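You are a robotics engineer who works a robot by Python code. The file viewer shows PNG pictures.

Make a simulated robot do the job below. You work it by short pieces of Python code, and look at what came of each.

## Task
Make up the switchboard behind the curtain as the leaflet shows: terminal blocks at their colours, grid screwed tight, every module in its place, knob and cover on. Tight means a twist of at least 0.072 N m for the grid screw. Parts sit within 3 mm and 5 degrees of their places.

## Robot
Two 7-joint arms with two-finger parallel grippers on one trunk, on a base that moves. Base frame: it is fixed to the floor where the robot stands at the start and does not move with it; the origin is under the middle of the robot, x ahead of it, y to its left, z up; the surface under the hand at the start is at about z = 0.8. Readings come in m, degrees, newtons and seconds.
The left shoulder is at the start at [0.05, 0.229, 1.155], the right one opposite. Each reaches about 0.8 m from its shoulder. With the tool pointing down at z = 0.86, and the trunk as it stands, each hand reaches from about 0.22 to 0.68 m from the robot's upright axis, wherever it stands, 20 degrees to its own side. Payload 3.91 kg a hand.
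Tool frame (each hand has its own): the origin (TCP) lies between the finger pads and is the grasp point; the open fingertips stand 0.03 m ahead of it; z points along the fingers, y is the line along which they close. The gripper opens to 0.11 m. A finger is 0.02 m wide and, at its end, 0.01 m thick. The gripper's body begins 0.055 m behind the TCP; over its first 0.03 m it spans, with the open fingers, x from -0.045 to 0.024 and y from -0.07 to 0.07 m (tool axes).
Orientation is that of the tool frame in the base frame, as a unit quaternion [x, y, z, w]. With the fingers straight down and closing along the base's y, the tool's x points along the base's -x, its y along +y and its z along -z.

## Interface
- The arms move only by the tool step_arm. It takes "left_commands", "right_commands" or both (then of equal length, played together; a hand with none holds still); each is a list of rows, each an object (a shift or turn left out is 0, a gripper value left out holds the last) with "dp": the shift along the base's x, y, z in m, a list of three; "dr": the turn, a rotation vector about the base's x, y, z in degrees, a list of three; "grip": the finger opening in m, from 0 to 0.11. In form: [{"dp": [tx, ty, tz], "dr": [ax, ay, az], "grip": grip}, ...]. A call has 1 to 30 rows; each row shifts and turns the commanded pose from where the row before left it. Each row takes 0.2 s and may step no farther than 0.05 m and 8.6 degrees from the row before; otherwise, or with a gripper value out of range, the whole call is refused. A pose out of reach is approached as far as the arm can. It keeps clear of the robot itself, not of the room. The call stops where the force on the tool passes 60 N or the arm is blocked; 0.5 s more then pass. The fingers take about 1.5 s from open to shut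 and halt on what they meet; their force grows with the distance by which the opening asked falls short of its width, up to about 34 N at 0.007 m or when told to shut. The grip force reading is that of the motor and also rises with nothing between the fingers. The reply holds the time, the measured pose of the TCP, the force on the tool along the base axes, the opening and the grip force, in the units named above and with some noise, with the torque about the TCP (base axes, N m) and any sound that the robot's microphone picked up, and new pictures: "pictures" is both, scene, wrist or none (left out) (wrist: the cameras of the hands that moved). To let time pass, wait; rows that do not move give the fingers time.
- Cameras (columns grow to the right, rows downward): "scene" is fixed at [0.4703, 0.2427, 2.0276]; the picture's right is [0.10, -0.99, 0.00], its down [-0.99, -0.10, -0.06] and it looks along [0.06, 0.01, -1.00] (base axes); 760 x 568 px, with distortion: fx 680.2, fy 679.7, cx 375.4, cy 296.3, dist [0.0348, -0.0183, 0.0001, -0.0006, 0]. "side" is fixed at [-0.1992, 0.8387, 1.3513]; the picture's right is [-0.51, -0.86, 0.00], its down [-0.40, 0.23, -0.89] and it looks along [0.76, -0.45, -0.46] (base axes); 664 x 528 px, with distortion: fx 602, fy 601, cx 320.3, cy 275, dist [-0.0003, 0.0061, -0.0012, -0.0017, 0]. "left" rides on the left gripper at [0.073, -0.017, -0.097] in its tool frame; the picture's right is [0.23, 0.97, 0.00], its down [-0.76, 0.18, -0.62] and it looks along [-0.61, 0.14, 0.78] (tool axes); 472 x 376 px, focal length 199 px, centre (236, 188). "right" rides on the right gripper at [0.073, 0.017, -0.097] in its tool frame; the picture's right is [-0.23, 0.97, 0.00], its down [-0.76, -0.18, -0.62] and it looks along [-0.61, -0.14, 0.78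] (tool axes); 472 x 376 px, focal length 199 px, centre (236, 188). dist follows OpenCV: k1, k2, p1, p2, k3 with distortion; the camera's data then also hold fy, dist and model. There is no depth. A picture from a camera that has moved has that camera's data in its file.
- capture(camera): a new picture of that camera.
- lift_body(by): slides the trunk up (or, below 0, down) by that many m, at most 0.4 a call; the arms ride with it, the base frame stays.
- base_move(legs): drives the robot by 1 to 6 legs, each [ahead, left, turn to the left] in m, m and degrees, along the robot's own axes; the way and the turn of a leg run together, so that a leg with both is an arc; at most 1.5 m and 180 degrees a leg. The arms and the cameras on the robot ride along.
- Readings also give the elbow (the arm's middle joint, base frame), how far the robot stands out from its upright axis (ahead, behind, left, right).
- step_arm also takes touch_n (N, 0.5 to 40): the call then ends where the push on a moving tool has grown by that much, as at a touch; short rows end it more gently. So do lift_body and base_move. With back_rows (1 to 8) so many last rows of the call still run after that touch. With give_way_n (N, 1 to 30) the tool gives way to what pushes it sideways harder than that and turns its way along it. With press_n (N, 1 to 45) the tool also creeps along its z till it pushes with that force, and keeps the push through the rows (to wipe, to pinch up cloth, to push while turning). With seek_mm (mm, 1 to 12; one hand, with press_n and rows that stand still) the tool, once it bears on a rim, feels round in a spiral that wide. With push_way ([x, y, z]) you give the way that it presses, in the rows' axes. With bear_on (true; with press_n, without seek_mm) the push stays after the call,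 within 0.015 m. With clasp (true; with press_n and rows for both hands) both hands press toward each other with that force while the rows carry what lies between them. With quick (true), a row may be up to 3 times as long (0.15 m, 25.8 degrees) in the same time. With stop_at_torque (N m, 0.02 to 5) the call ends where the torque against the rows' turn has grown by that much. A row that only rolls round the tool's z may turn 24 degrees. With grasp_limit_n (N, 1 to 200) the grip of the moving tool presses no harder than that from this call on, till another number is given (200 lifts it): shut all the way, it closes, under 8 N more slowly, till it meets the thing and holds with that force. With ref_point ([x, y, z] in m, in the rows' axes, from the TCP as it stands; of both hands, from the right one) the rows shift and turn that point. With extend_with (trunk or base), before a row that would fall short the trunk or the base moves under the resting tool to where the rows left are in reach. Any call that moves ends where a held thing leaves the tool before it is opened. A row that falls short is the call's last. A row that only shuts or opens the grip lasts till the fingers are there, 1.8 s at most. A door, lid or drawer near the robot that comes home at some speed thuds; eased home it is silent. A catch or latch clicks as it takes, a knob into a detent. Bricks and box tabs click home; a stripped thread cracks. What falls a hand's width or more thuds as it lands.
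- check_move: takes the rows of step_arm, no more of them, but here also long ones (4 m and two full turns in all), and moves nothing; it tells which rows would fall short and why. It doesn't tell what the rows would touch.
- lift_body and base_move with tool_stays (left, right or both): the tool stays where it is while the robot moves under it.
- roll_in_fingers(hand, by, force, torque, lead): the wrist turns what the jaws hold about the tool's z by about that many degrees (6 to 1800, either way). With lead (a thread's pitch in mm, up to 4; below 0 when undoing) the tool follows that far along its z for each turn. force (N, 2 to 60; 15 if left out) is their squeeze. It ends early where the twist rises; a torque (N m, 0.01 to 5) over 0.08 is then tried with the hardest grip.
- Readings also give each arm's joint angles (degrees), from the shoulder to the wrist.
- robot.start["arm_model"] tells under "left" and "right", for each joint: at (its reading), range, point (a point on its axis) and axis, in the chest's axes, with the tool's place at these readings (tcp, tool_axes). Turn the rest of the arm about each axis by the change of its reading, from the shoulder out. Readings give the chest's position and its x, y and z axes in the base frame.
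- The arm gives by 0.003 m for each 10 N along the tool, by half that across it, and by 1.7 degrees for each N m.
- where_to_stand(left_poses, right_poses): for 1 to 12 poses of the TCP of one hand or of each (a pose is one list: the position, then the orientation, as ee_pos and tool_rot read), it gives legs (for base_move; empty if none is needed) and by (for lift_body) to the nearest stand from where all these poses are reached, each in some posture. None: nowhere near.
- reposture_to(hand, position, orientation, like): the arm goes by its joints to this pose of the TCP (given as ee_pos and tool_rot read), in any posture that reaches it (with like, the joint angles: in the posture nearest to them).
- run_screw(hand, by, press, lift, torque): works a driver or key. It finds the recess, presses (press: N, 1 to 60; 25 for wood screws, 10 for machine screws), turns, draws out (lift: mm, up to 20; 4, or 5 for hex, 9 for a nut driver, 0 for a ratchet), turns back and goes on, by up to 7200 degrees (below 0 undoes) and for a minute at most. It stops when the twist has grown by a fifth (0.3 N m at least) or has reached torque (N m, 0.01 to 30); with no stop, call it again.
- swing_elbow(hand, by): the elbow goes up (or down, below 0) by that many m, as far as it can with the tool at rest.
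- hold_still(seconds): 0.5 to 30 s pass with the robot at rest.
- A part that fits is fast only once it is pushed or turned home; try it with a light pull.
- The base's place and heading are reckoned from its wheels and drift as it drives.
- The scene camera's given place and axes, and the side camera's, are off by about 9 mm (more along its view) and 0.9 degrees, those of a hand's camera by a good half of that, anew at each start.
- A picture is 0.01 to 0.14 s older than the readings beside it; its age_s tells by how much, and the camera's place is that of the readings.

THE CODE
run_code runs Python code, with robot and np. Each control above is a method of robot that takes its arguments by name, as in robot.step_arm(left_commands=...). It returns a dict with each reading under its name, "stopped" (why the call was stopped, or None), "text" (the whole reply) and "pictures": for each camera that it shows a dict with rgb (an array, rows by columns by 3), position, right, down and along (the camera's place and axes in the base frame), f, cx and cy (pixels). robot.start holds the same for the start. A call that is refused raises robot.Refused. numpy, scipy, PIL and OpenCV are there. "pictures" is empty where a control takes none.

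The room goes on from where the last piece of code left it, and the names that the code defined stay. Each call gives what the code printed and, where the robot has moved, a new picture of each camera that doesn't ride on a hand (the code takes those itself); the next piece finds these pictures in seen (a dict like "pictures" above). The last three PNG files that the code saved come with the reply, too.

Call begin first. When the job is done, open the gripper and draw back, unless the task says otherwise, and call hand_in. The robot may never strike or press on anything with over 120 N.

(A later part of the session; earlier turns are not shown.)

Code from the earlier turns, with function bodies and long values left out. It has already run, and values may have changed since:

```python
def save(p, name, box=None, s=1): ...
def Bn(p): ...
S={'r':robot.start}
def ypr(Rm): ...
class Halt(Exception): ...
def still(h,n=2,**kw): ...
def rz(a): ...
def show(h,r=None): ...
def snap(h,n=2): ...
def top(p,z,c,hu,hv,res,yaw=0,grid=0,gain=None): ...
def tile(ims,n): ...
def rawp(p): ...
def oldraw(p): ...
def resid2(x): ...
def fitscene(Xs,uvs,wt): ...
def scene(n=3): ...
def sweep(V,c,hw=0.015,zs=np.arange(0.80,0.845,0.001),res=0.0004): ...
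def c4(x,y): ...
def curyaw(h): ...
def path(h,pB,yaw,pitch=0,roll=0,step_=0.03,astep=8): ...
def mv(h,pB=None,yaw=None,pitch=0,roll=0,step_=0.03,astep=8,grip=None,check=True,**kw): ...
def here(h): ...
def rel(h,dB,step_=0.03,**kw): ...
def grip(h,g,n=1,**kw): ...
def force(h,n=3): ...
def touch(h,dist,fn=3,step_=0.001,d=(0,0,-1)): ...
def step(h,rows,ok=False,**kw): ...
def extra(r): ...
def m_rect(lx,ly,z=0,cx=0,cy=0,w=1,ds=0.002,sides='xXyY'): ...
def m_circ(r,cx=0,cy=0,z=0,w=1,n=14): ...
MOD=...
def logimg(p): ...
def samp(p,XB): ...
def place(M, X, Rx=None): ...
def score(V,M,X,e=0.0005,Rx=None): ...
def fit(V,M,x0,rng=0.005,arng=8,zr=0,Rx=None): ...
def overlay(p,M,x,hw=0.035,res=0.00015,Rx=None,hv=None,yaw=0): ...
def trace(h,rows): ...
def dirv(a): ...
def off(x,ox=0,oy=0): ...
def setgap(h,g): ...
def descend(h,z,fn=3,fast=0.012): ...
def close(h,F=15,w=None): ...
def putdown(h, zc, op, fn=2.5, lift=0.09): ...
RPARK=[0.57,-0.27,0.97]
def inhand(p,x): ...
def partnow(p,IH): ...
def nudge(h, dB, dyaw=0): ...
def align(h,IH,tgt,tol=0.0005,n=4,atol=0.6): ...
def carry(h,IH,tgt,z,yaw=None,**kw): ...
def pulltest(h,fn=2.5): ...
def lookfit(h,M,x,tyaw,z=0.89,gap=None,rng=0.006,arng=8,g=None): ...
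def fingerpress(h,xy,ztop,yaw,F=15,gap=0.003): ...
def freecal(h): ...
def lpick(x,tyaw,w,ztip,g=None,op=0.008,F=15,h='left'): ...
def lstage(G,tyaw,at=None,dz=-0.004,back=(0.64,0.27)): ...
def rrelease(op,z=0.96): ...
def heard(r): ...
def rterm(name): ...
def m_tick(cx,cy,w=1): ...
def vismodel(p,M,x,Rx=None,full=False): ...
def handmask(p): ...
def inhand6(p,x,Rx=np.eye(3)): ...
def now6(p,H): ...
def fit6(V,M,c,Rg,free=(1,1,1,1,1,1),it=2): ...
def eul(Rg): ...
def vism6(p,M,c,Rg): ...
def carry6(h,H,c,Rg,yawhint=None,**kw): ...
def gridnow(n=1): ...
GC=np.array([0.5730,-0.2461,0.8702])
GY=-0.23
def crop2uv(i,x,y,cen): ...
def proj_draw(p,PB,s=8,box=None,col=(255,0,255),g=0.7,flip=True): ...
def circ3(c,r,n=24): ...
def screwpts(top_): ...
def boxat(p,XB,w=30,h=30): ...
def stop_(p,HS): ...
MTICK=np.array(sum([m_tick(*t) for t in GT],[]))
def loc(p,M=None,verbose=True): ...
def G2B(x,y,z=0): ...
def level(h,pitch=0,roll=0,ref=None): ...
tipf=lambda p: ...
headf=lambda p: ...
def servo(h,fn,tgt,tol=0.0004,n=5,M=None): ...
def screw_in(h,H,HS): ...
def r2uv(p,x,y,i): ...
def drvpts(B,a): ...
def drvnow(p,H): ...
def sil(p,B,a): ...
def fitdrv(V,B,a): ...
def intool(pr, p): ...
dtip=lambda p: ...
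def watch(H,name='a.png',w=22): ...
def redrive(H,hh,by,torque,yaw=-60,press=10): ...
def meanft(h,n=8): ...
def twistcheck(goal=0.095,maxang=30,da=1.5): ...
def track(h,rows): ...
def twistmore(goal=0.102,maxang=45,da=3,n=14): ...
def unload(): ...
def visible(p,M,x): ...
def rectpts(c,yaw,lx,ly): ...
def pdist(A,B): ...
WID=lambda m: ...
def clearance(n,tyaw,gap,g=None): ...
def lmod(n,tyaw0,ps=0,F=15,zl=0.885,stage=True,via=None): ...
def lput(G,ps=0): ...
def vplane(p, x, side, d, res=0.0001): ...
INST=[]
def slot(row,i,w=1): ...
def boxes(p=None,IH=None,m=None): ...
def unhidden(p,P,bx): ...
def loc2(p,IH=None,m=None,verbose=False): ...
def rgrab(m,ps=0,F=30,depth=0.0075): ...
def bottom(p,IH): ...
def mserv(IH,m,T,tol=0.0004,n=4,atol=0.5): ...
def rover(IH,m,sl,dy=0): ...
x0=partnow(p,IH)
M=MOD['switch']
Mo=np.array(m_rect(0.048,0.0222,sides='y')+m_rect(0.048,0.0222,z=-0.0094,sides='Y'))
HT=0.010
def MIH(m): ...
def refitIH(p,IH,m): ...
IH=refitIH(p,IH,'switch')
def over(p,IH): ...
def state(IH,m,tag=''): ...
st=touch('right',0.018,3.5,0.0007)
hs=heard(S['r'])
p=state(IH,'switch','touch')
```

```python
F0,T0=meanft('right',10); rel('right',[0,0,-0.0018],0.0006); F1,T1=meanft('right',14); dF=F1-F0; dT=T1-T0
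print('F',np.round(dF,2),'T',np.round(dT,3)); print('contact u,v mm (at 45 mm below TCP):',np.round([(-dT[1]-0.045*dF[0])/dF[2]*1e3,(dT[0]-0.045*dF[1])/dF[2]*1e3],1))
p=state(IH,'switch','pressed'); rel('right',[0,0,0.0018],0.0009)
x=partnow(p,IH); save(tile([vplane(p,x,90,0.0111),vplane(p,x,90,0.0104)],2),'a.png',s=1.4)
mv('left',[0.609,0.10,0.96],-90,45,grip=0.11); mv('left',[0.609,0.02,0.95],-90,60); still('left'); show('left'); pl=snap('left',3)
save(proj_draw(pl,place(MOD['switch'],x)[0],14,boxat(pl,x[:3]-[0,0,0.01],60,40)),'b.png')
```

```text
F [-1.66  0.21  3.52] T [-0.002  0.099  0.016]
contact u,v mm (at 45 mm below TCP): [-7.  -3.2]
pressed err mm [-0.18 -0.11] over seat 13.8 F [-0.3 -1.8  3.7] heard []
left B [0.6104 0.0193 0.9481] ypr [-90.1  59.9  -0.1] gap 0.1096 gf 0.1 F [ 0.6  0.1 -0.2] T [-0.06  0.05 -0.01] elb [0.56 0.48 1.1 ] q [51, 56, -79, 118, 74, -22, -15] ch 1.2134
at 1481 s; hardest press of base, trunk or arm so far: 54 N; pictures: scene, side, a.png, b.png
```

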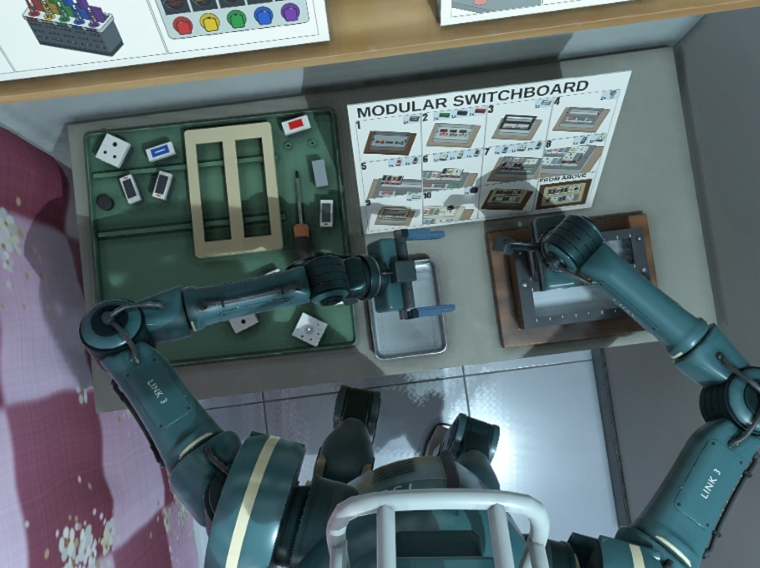

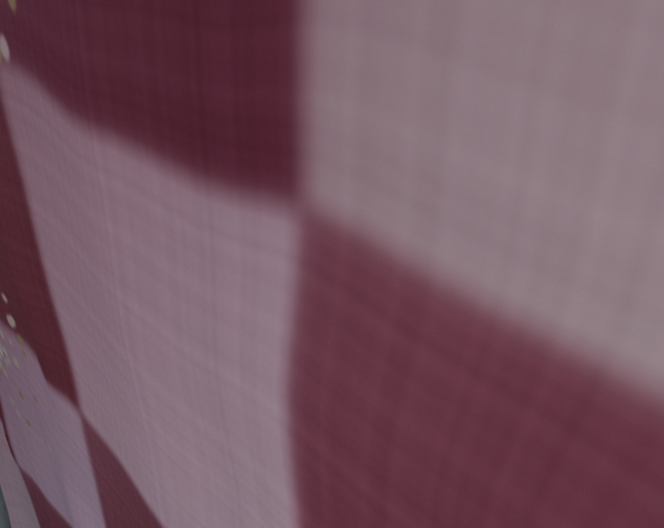

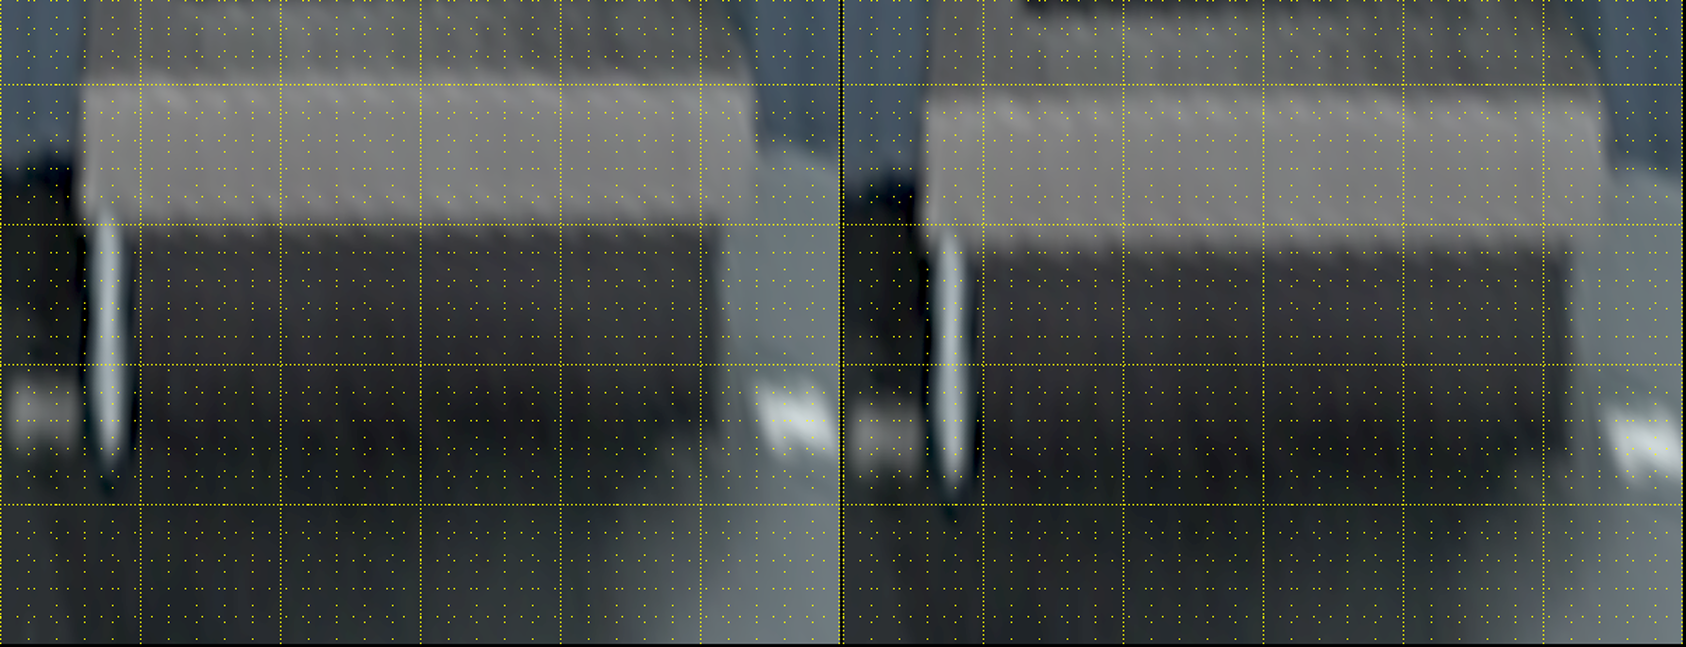

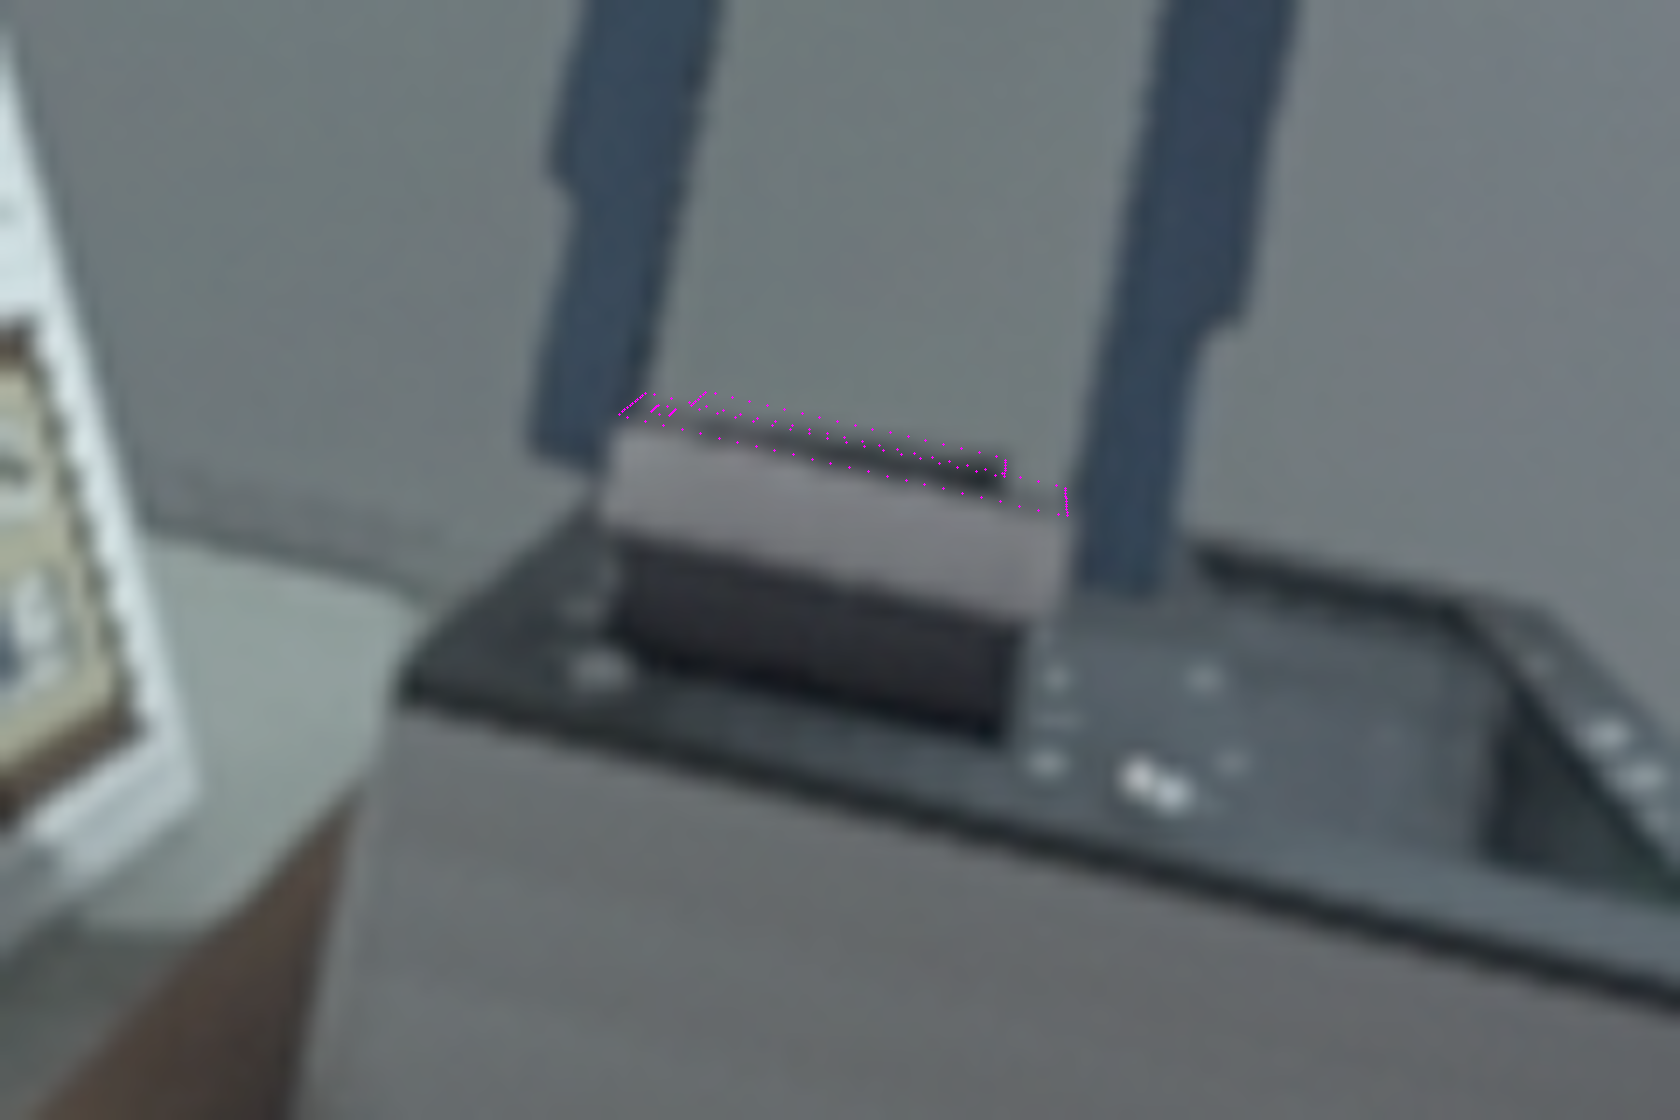

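```python
for i in range(8):
    r=rel('right',[0,0,-0.001],0.0005); hs=heard(r); r=still('right',3); hs+=heard(r); F=Bn(r['right_mean force'])
    p=loc2(snap('right',1),IH,'switch'); print(i,'F',np.round(F,1),'over',round(over(p,IH),1),'err',np.round((S['T'][:2]-partnow(p,IH)[:2])*1e3,2),hs)
    if F[2]>14 or hs: break
pl=snap('left',3); x=partnow(p,IH); save(proj_draw(pl,place(MOD['switch'],x)[0],14,boxat(pl,x[:3]-[0,0,0.01],60,40)),'b.png')
```

```text
0 F [ 0.2 -0.   0.4] over 13.8 err [-0.13  0.12] []
1 F [-0.2 -0.2  2.3] over 13.9 err [-0.13  0.05] []
2 F [-0.7 -0.1  4.1] over 13.3 err [-0.11  0.15] []
3 F [-0.3  1.1  2.8] over 11.3 err [-0.32  0.26] []
4 F [-0.3 -0.1  2.9] over 10.6 err [-0.38  0.2 ] []
5 F [-0.7 -0.2  2.8] over 9.4 err [-0.53  0.18] []
6 F [-0.6 -0.   3. ] over 8.2 err [-0.69  0.2 ] []
7 F [-0.5 -0.3  3.6] over 8.0 err [-0.82  0.17] []
at 1491 s; hardest press of base, trunk or arm so far: 54 N; pictures: scene, side, b.png
```

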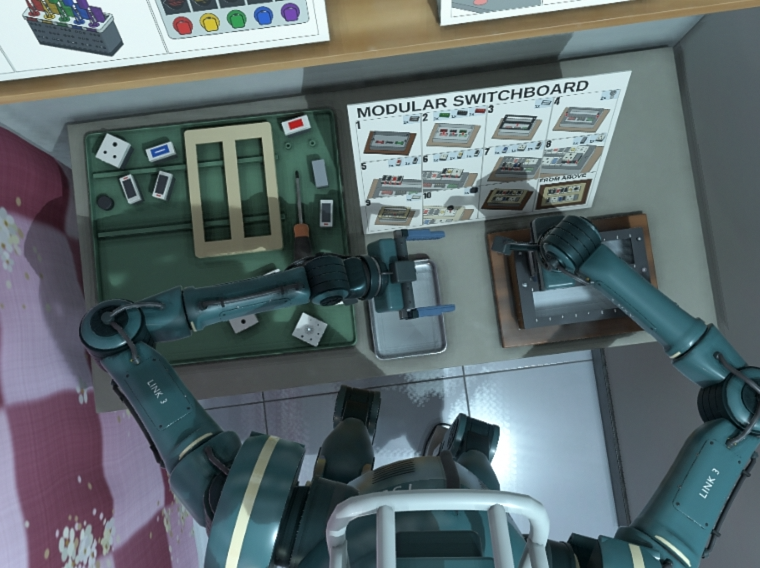

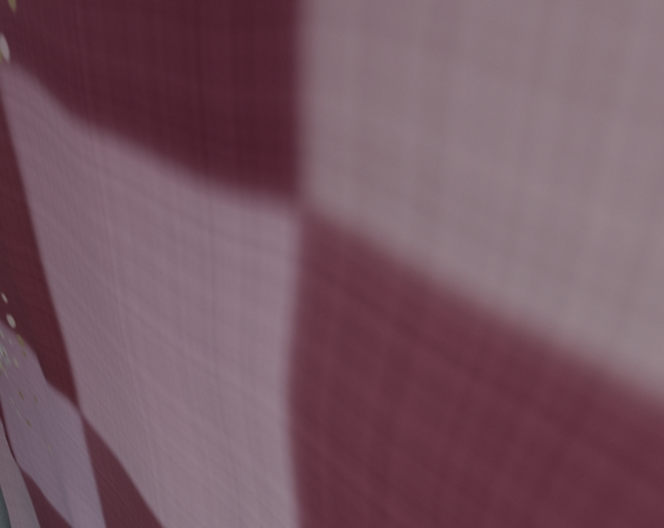

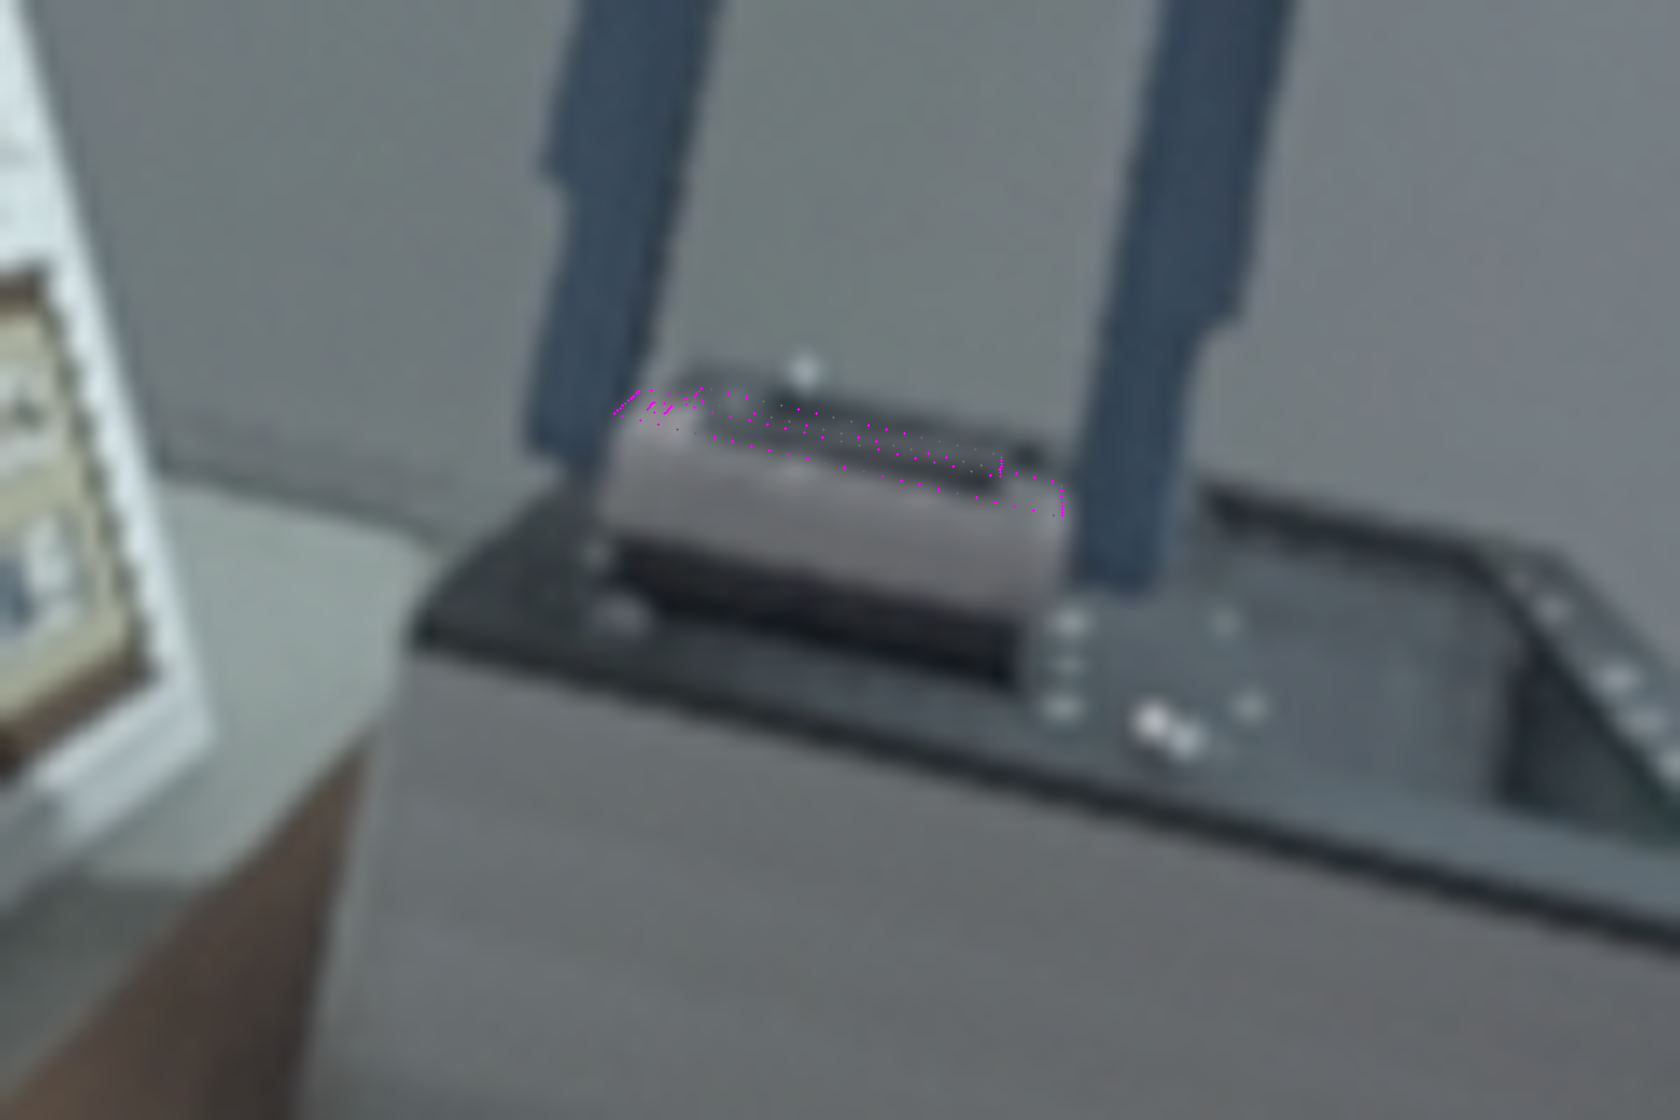

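```python
for i in range(12):
    r=rel('right',[0,0,-0.001],0.0005); hs=heard(r); r=still('right',2); hs+=heard(r); F=Bn(r['right_mean force'])
    p=loc2(snap('right',1),IH,'switch'); print(i,'F',np.round(F,1),'over',round(over(p,IH),1),'err',np.round((S['T'][:2]-partnow(p,IH)[:2])*1e3,2),hs)
    if F[2]>11: break
show('left'); show('right')
pl=snap('left',3); x=partnow(p,IH); save(proj_draw(pl,place(MOD['switch'],x)[0],14,boxat(pl,x[:3]-[0,0,0.01],60,40)),'b.png')
```

```text
0 F [-0.9 -0.7  5.3] over 7.2 err [-0.77  0.26] []
1 F [-1.2 -0.1  5.9] over 7.1 err [-0.84  0.19] []
2 F [ 0.2 -1.   7.5] over 6.8 err [-0.77  0.06] []
3 F [-0.1 -0.9  8.5] over 6.1 err [-0.62  0.2 ] []
4 F [-0.3 -2.4  9.9] over 5.7 err [-0.77  0.06] []
5 F [-0.6 -1.1  9.3] over 5.7 err [-0.8   0.15] []
6 F [-2.3 -0.9 11. ] over 5.6 err [-0.88  0.11] []
left B [0.6098 0.0198 0.9491] ypr [-90.2  60.    0. ] gap 0.1096 gf 0.1 F [-0.1 -0.8  0.4] T [0.01 0.01 0.01] elb [0.56 0.48 1.1 ] q [51, 56, -79, 118, 74, -22, -15] ch 1.2135
right B [ 0.6101 -0.166   0.9095] ypr [-90.3   0.2   0.1] gap 0.0468 gf 30.6 F [-1.2 -0.8 11.5] T [-0.05  0.09 -0.02] elb [ 0.37 -0.34  1.14] q [75, 27, -90, 88, -103, 83, -51] ch 1.2135
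at 1498 s; hardest press of base, trunk or arm so far: 54 N; pictures: scene, side, b.png
```

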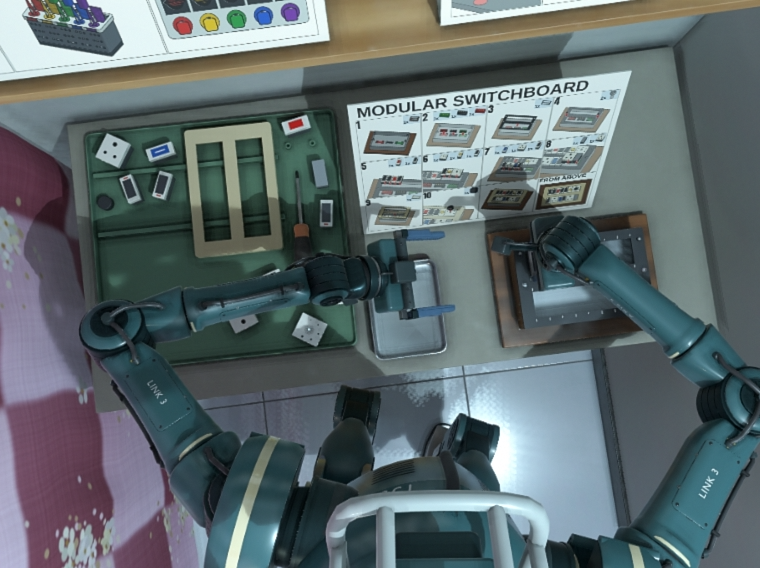

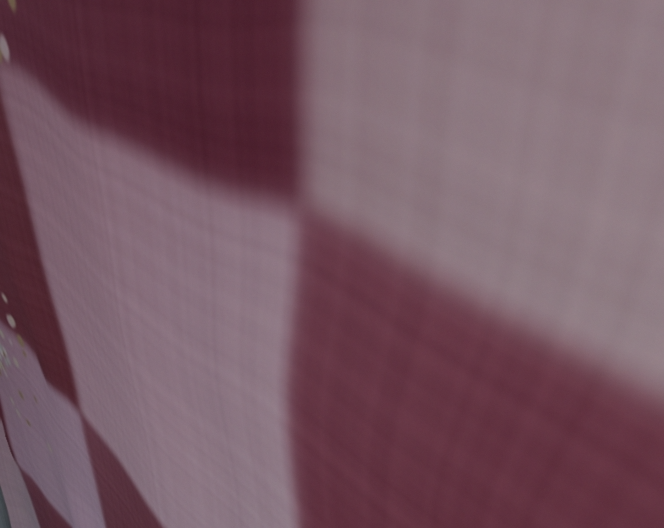

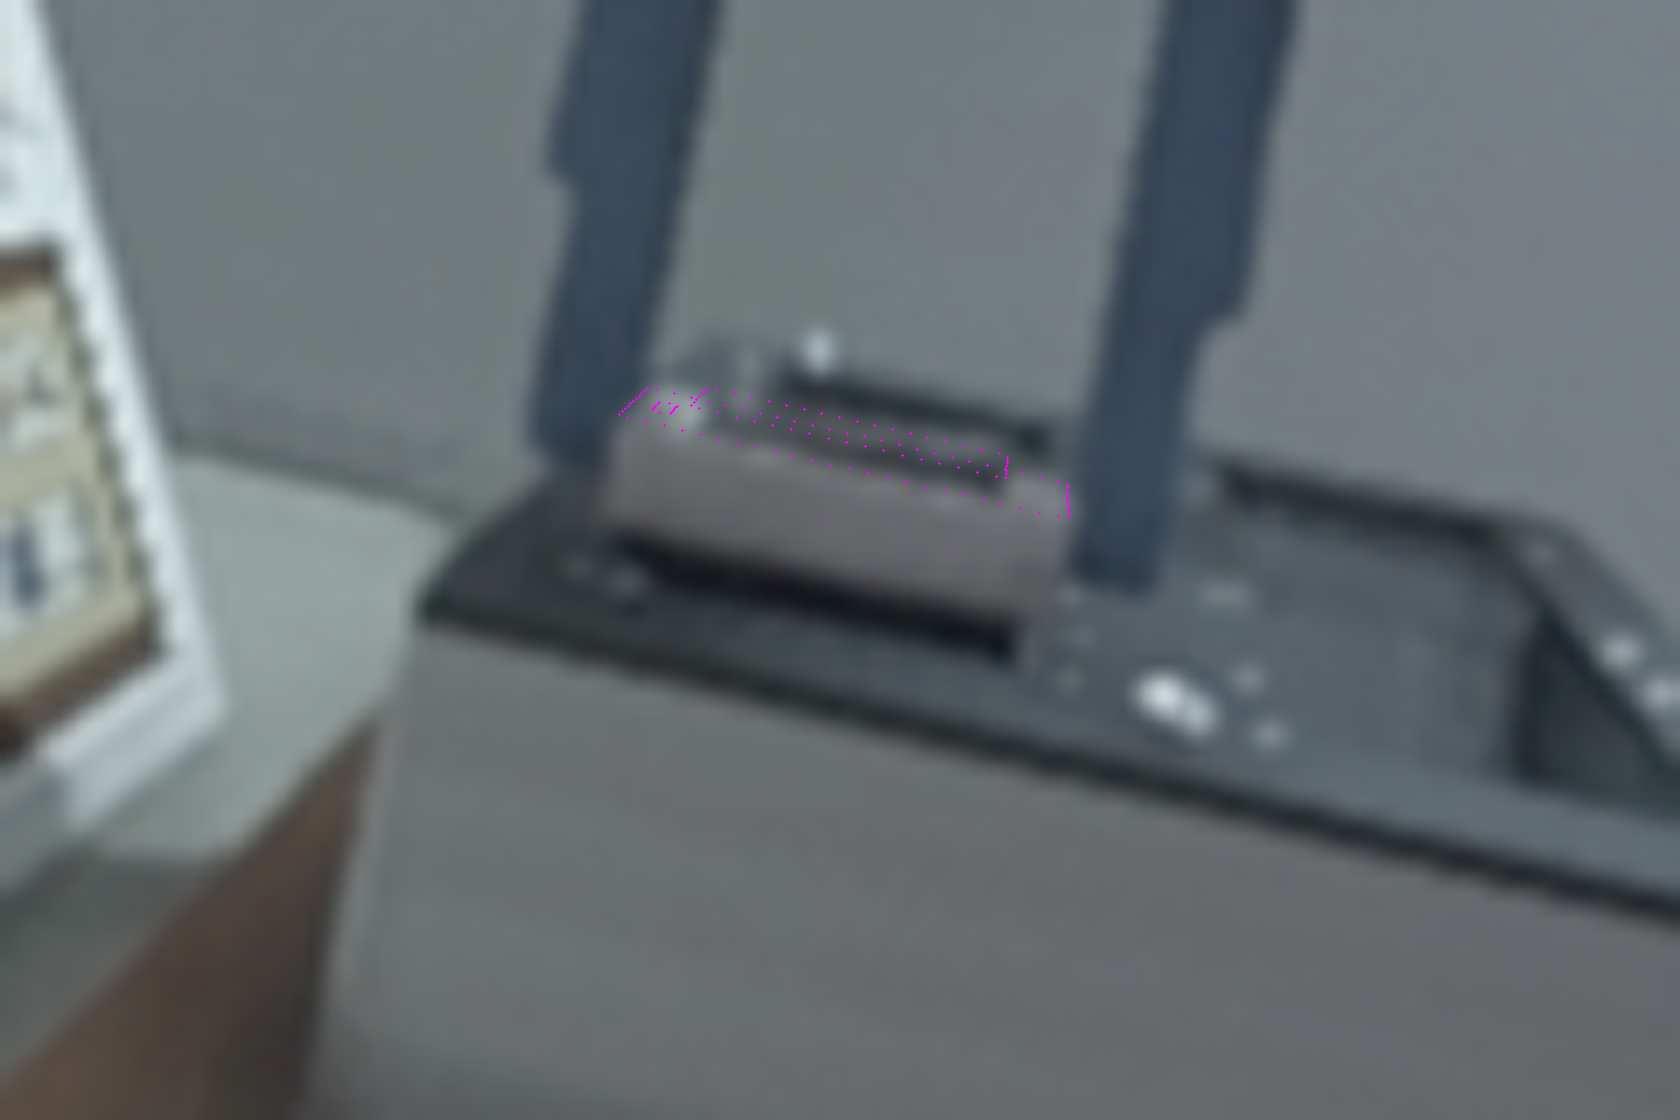

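```python
for i in range(12):
    r=rel('right',[0,0,-0.001],0.0005); hs=heard(r); r=still('right',2); hs+=heard(r); F=Bn(r['right_mean force'])
    p=loc2(snap('right',1),IH,'switch'); print(i,'F',np.round(F,1),'over',round(over(p,IH),1),'err',np.round((S['T'][:2]-partnow(p,IH)[:2])*1e3,2),hs)
    if F[2]>23 or hs: break
show('right')
pl=snap('left',3); x=partnow(p,IH); save(proj_draw(pl,place(MOD['switch'],x)[0],14,boxat(pl,x[:3]-[0,0,0.01],60,40)),'b.png')
```

```text
0 F [-0.2 -1.5  8.8] over 2.6 err [-0.89  0.24] []
1 F [-0.9  0.4  9.2] over 2.2 err [-1.02  0.2 ] []
   >> heard: snap
2 F [ 0.4 -1.   8.9] over 0.5 err [-0.77  0.25] ['snap']
right B [ 0.6104 -0.1663  0.9044] ypr [-90.3   0.1   0.2] gap 0.0468 gf 30.6 F [ 0.6 -1.8  8.9] T [-0.07 -0.04  0.01] elb [ 0.36 -0.34  1.14] q [75, 27, -90, 88, -103, 82, -51] ch 1.2135
at 1502 s; hardest press of base, trunk or arm so far: 54 N; pictures: scene, side, b.png
```

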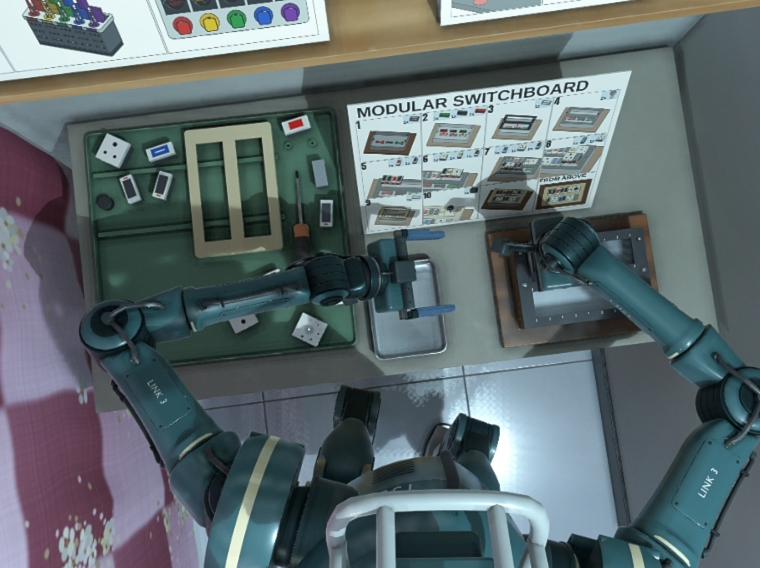

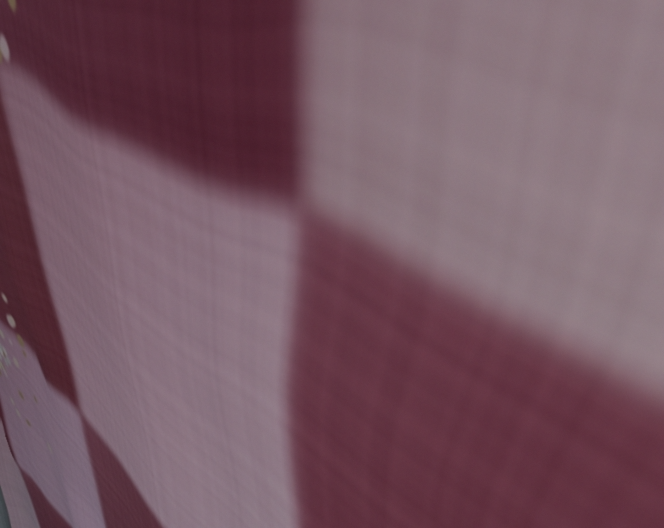

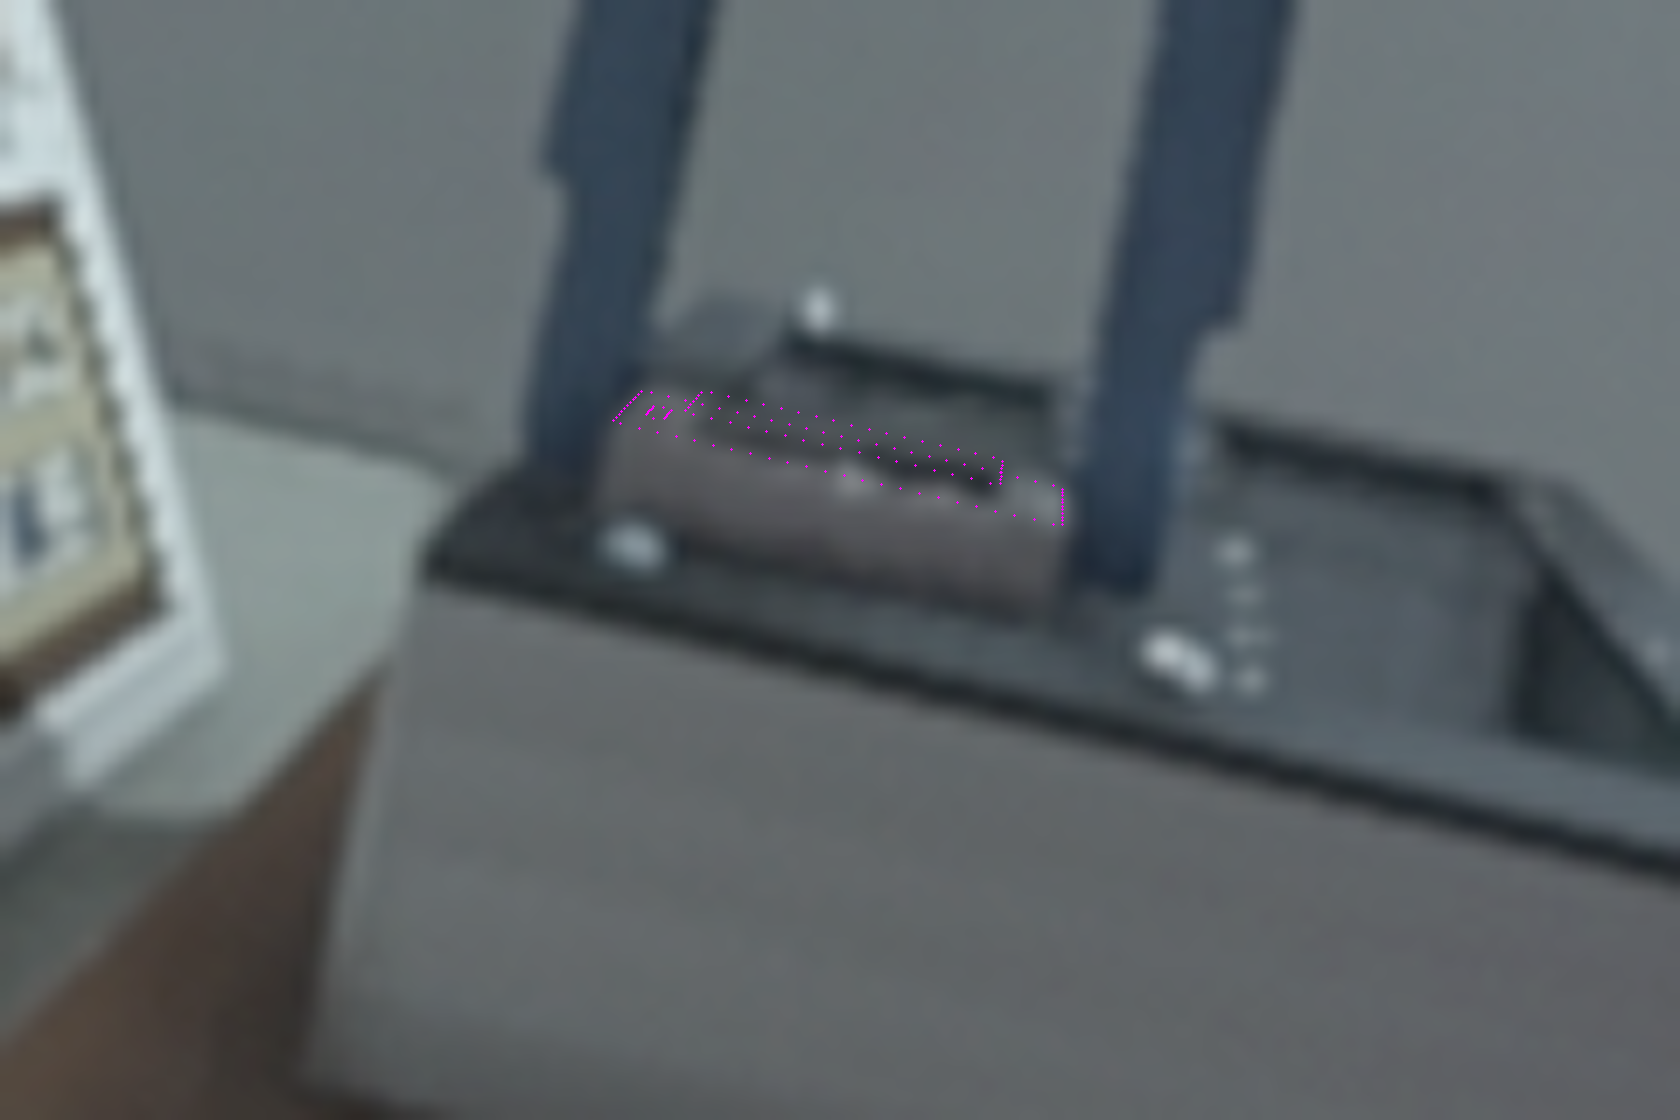

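```python
def rletgo(m,view=True):
    sl=S['sl']; r=rel('right',[0,0,-0.002],0.0005); r=still('right',2); F=Bn(r['right_mean force']); p=loc2(snap('right',1),S['IH'],m); print('home F',np.round(F,1),'over',round(over(p,S['IH']),1))
    rel('right',[0,0,min(0.007,max(0,(F[2]-3)/1800))],0.001)
    grip('right',0.054,1); rel('right',[0,0,0.02],0.005); rel('right',[0,0,0.025],0.015); INST.append((m,int(np.sign(sl[0])),sl[1]))
    grip('right',0.075,1); p=loc2(snap('right',3)); x0=np.r_[G2B(sl[0],sl[1],HT),GY]; M=MOD[m]
    x,s=fit(p,vismodel(p,M,x0),x0,0.002,2); print('installed off mm',np.round((x-x0)[:2]*1e3,2),'deg',round(x[3]-GY,1),'s',round(s,2)); S['pi']=p
    S['imi']=overlay(p,M,x0,0.04,0.00018,hv=0.06); return p
p=rletgo('switch'); save(S['imi'],'a.png',s=2)
mv('left',[0.62,0.20,0.96],-90,0,grip=0.058); mv('right',RPARK,-90)
```

```text
home F [-2.4 -1.7 11.7] over -0.2
installed off mm [1.  0.1] deg 0.0 s 1.88
at 1511 s; hardest press of base, trunk or arm so far: 54 N; pictures: scene, side, a.png
```

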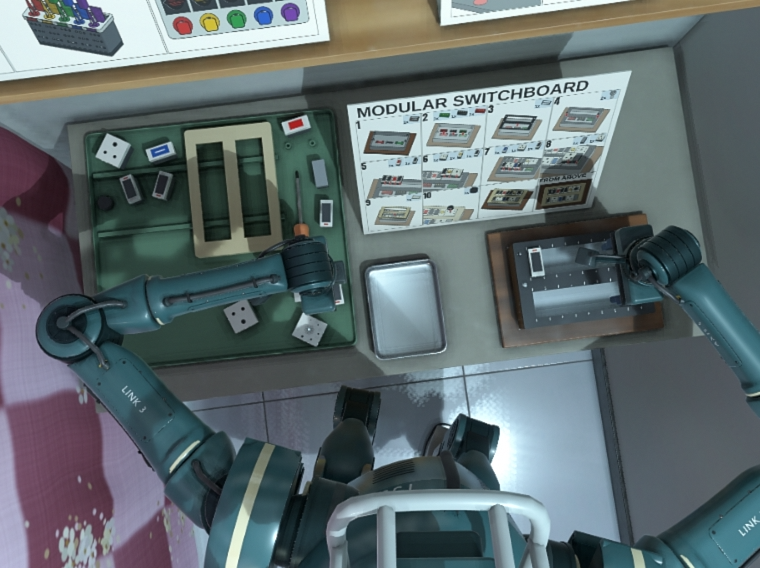

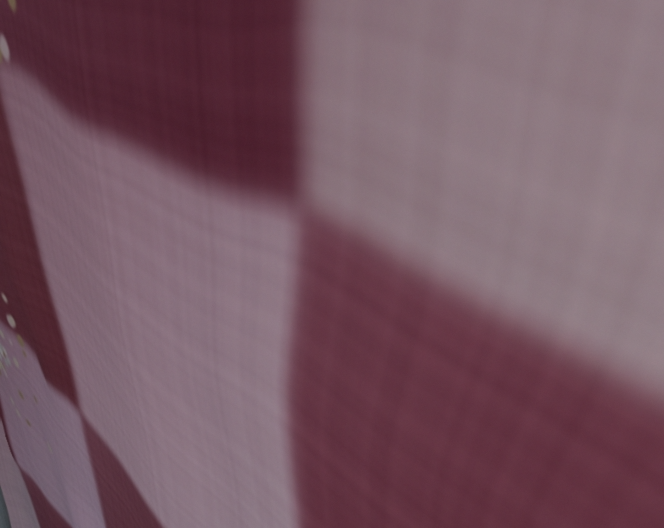

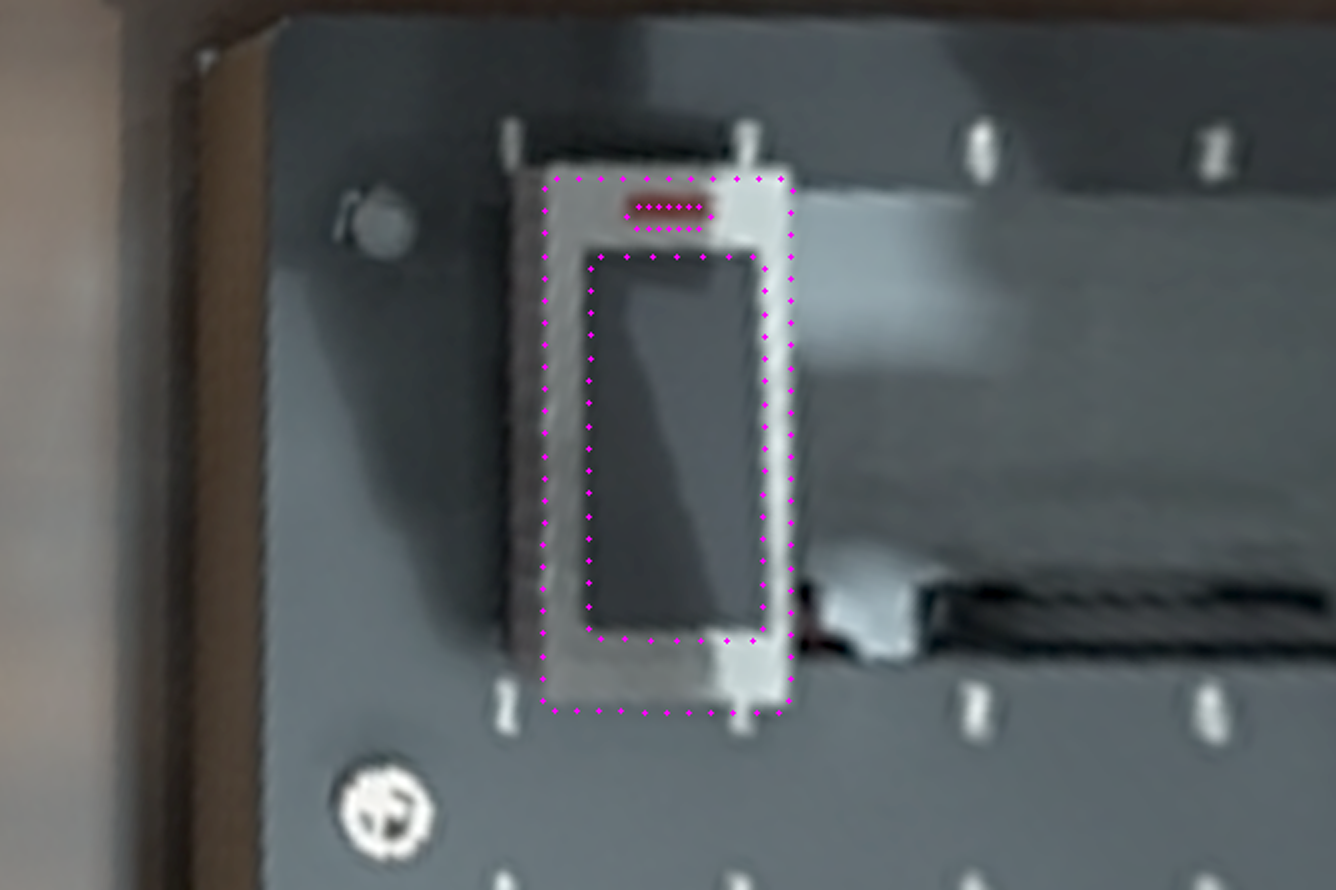

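```python
VC=[]
for pB,yw in (([0.74,0.30,0.97],-90),([0.84,0.30,0.96],-90),([0.80,0.35,0.96],0),([0.84,0.40,0.95],0),([0.85,0.50,0.94],0),([0.84,0.50,0.94],-90)):
    try: mv('left',pB,yw,grip=0.11,step_=0.025); still('left'); VC.append(snap('left',3)); show('left')
    except Halt as e: print(pB,yw,str(e)[:300])
save(tile([top(p,0.83,[0.84,0.41],0.14,0.21,0.00045,gain=0.7) for p in VC],2),'a.png')
```

```text
left B [0.7394 0.2995 0.9696] ypr [-89.8   0.1  -0.3] gap 0.11 gf 0.0 F [-1.1  0.1  0.6] T [ 0.    0.01 -0.01] elb [0.54 0.53 1.18] q [72, 72, -79, 103, 84, -86, -36] ch 1.2163
left B [0.8399 0.2993 0.9621] ypr [-89.8  -0.3   0.1] gap 0.11 gf 0.0 F [-0.5 -0.2  0.6] T [ 0.   -0.04  0.01] elb [0.59 0.47 1.17] q [76, 58, -81, 74, 83, -86, -51] ch 1.2158
left B [0.8004 0.35   0.9609] ypr [-0.2  0.1 -0.2] gap 0.11 gf 0.0 F [ 0.9 -0.1  0.3] T [-0.05  0.    0.  ] elb [0.56 0.52 1.18] q [72, 70, -78, 86, 84, -85, 38] ch 1.2125
left B [0.8401 0.3991 0.9497] ypr [0.1 0.1 0.3] gap 0.11 gf 0.0 F [0.6 0.4 0.9] T [0.01 0.01 0.04] elb [0.56 0.51 1.18] q [73, 67, -79, 71, 85, -83, 26] ch 1.2135
left B [0.8497 0.4997 0.9402] ypr [0.1 0.  0.3] gap 0.11 gf 0.0 F [-1.   0.2 -0.4] T [-0.01  0.02  0.01] elb [0.55 0.52 1.18] q [70, 70, -77, 56, 87, -82, 8] ch 1.2135
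left B [0.8404 0.4999 0.9396] ypr [-89.9   0.1   0.3] gap 0.11 gf 0.0 F [0.  0.1 0. ] T [ 0.01 -0.02 -0.02] elb [0.54 0.53 1.18] q [69, 72, -77, 60, 88, -81, -80] ch 1.2133
at 1526 s; hardest press of base, trunk or arm so far: 54 N; pictures: scene, side, a.png
```

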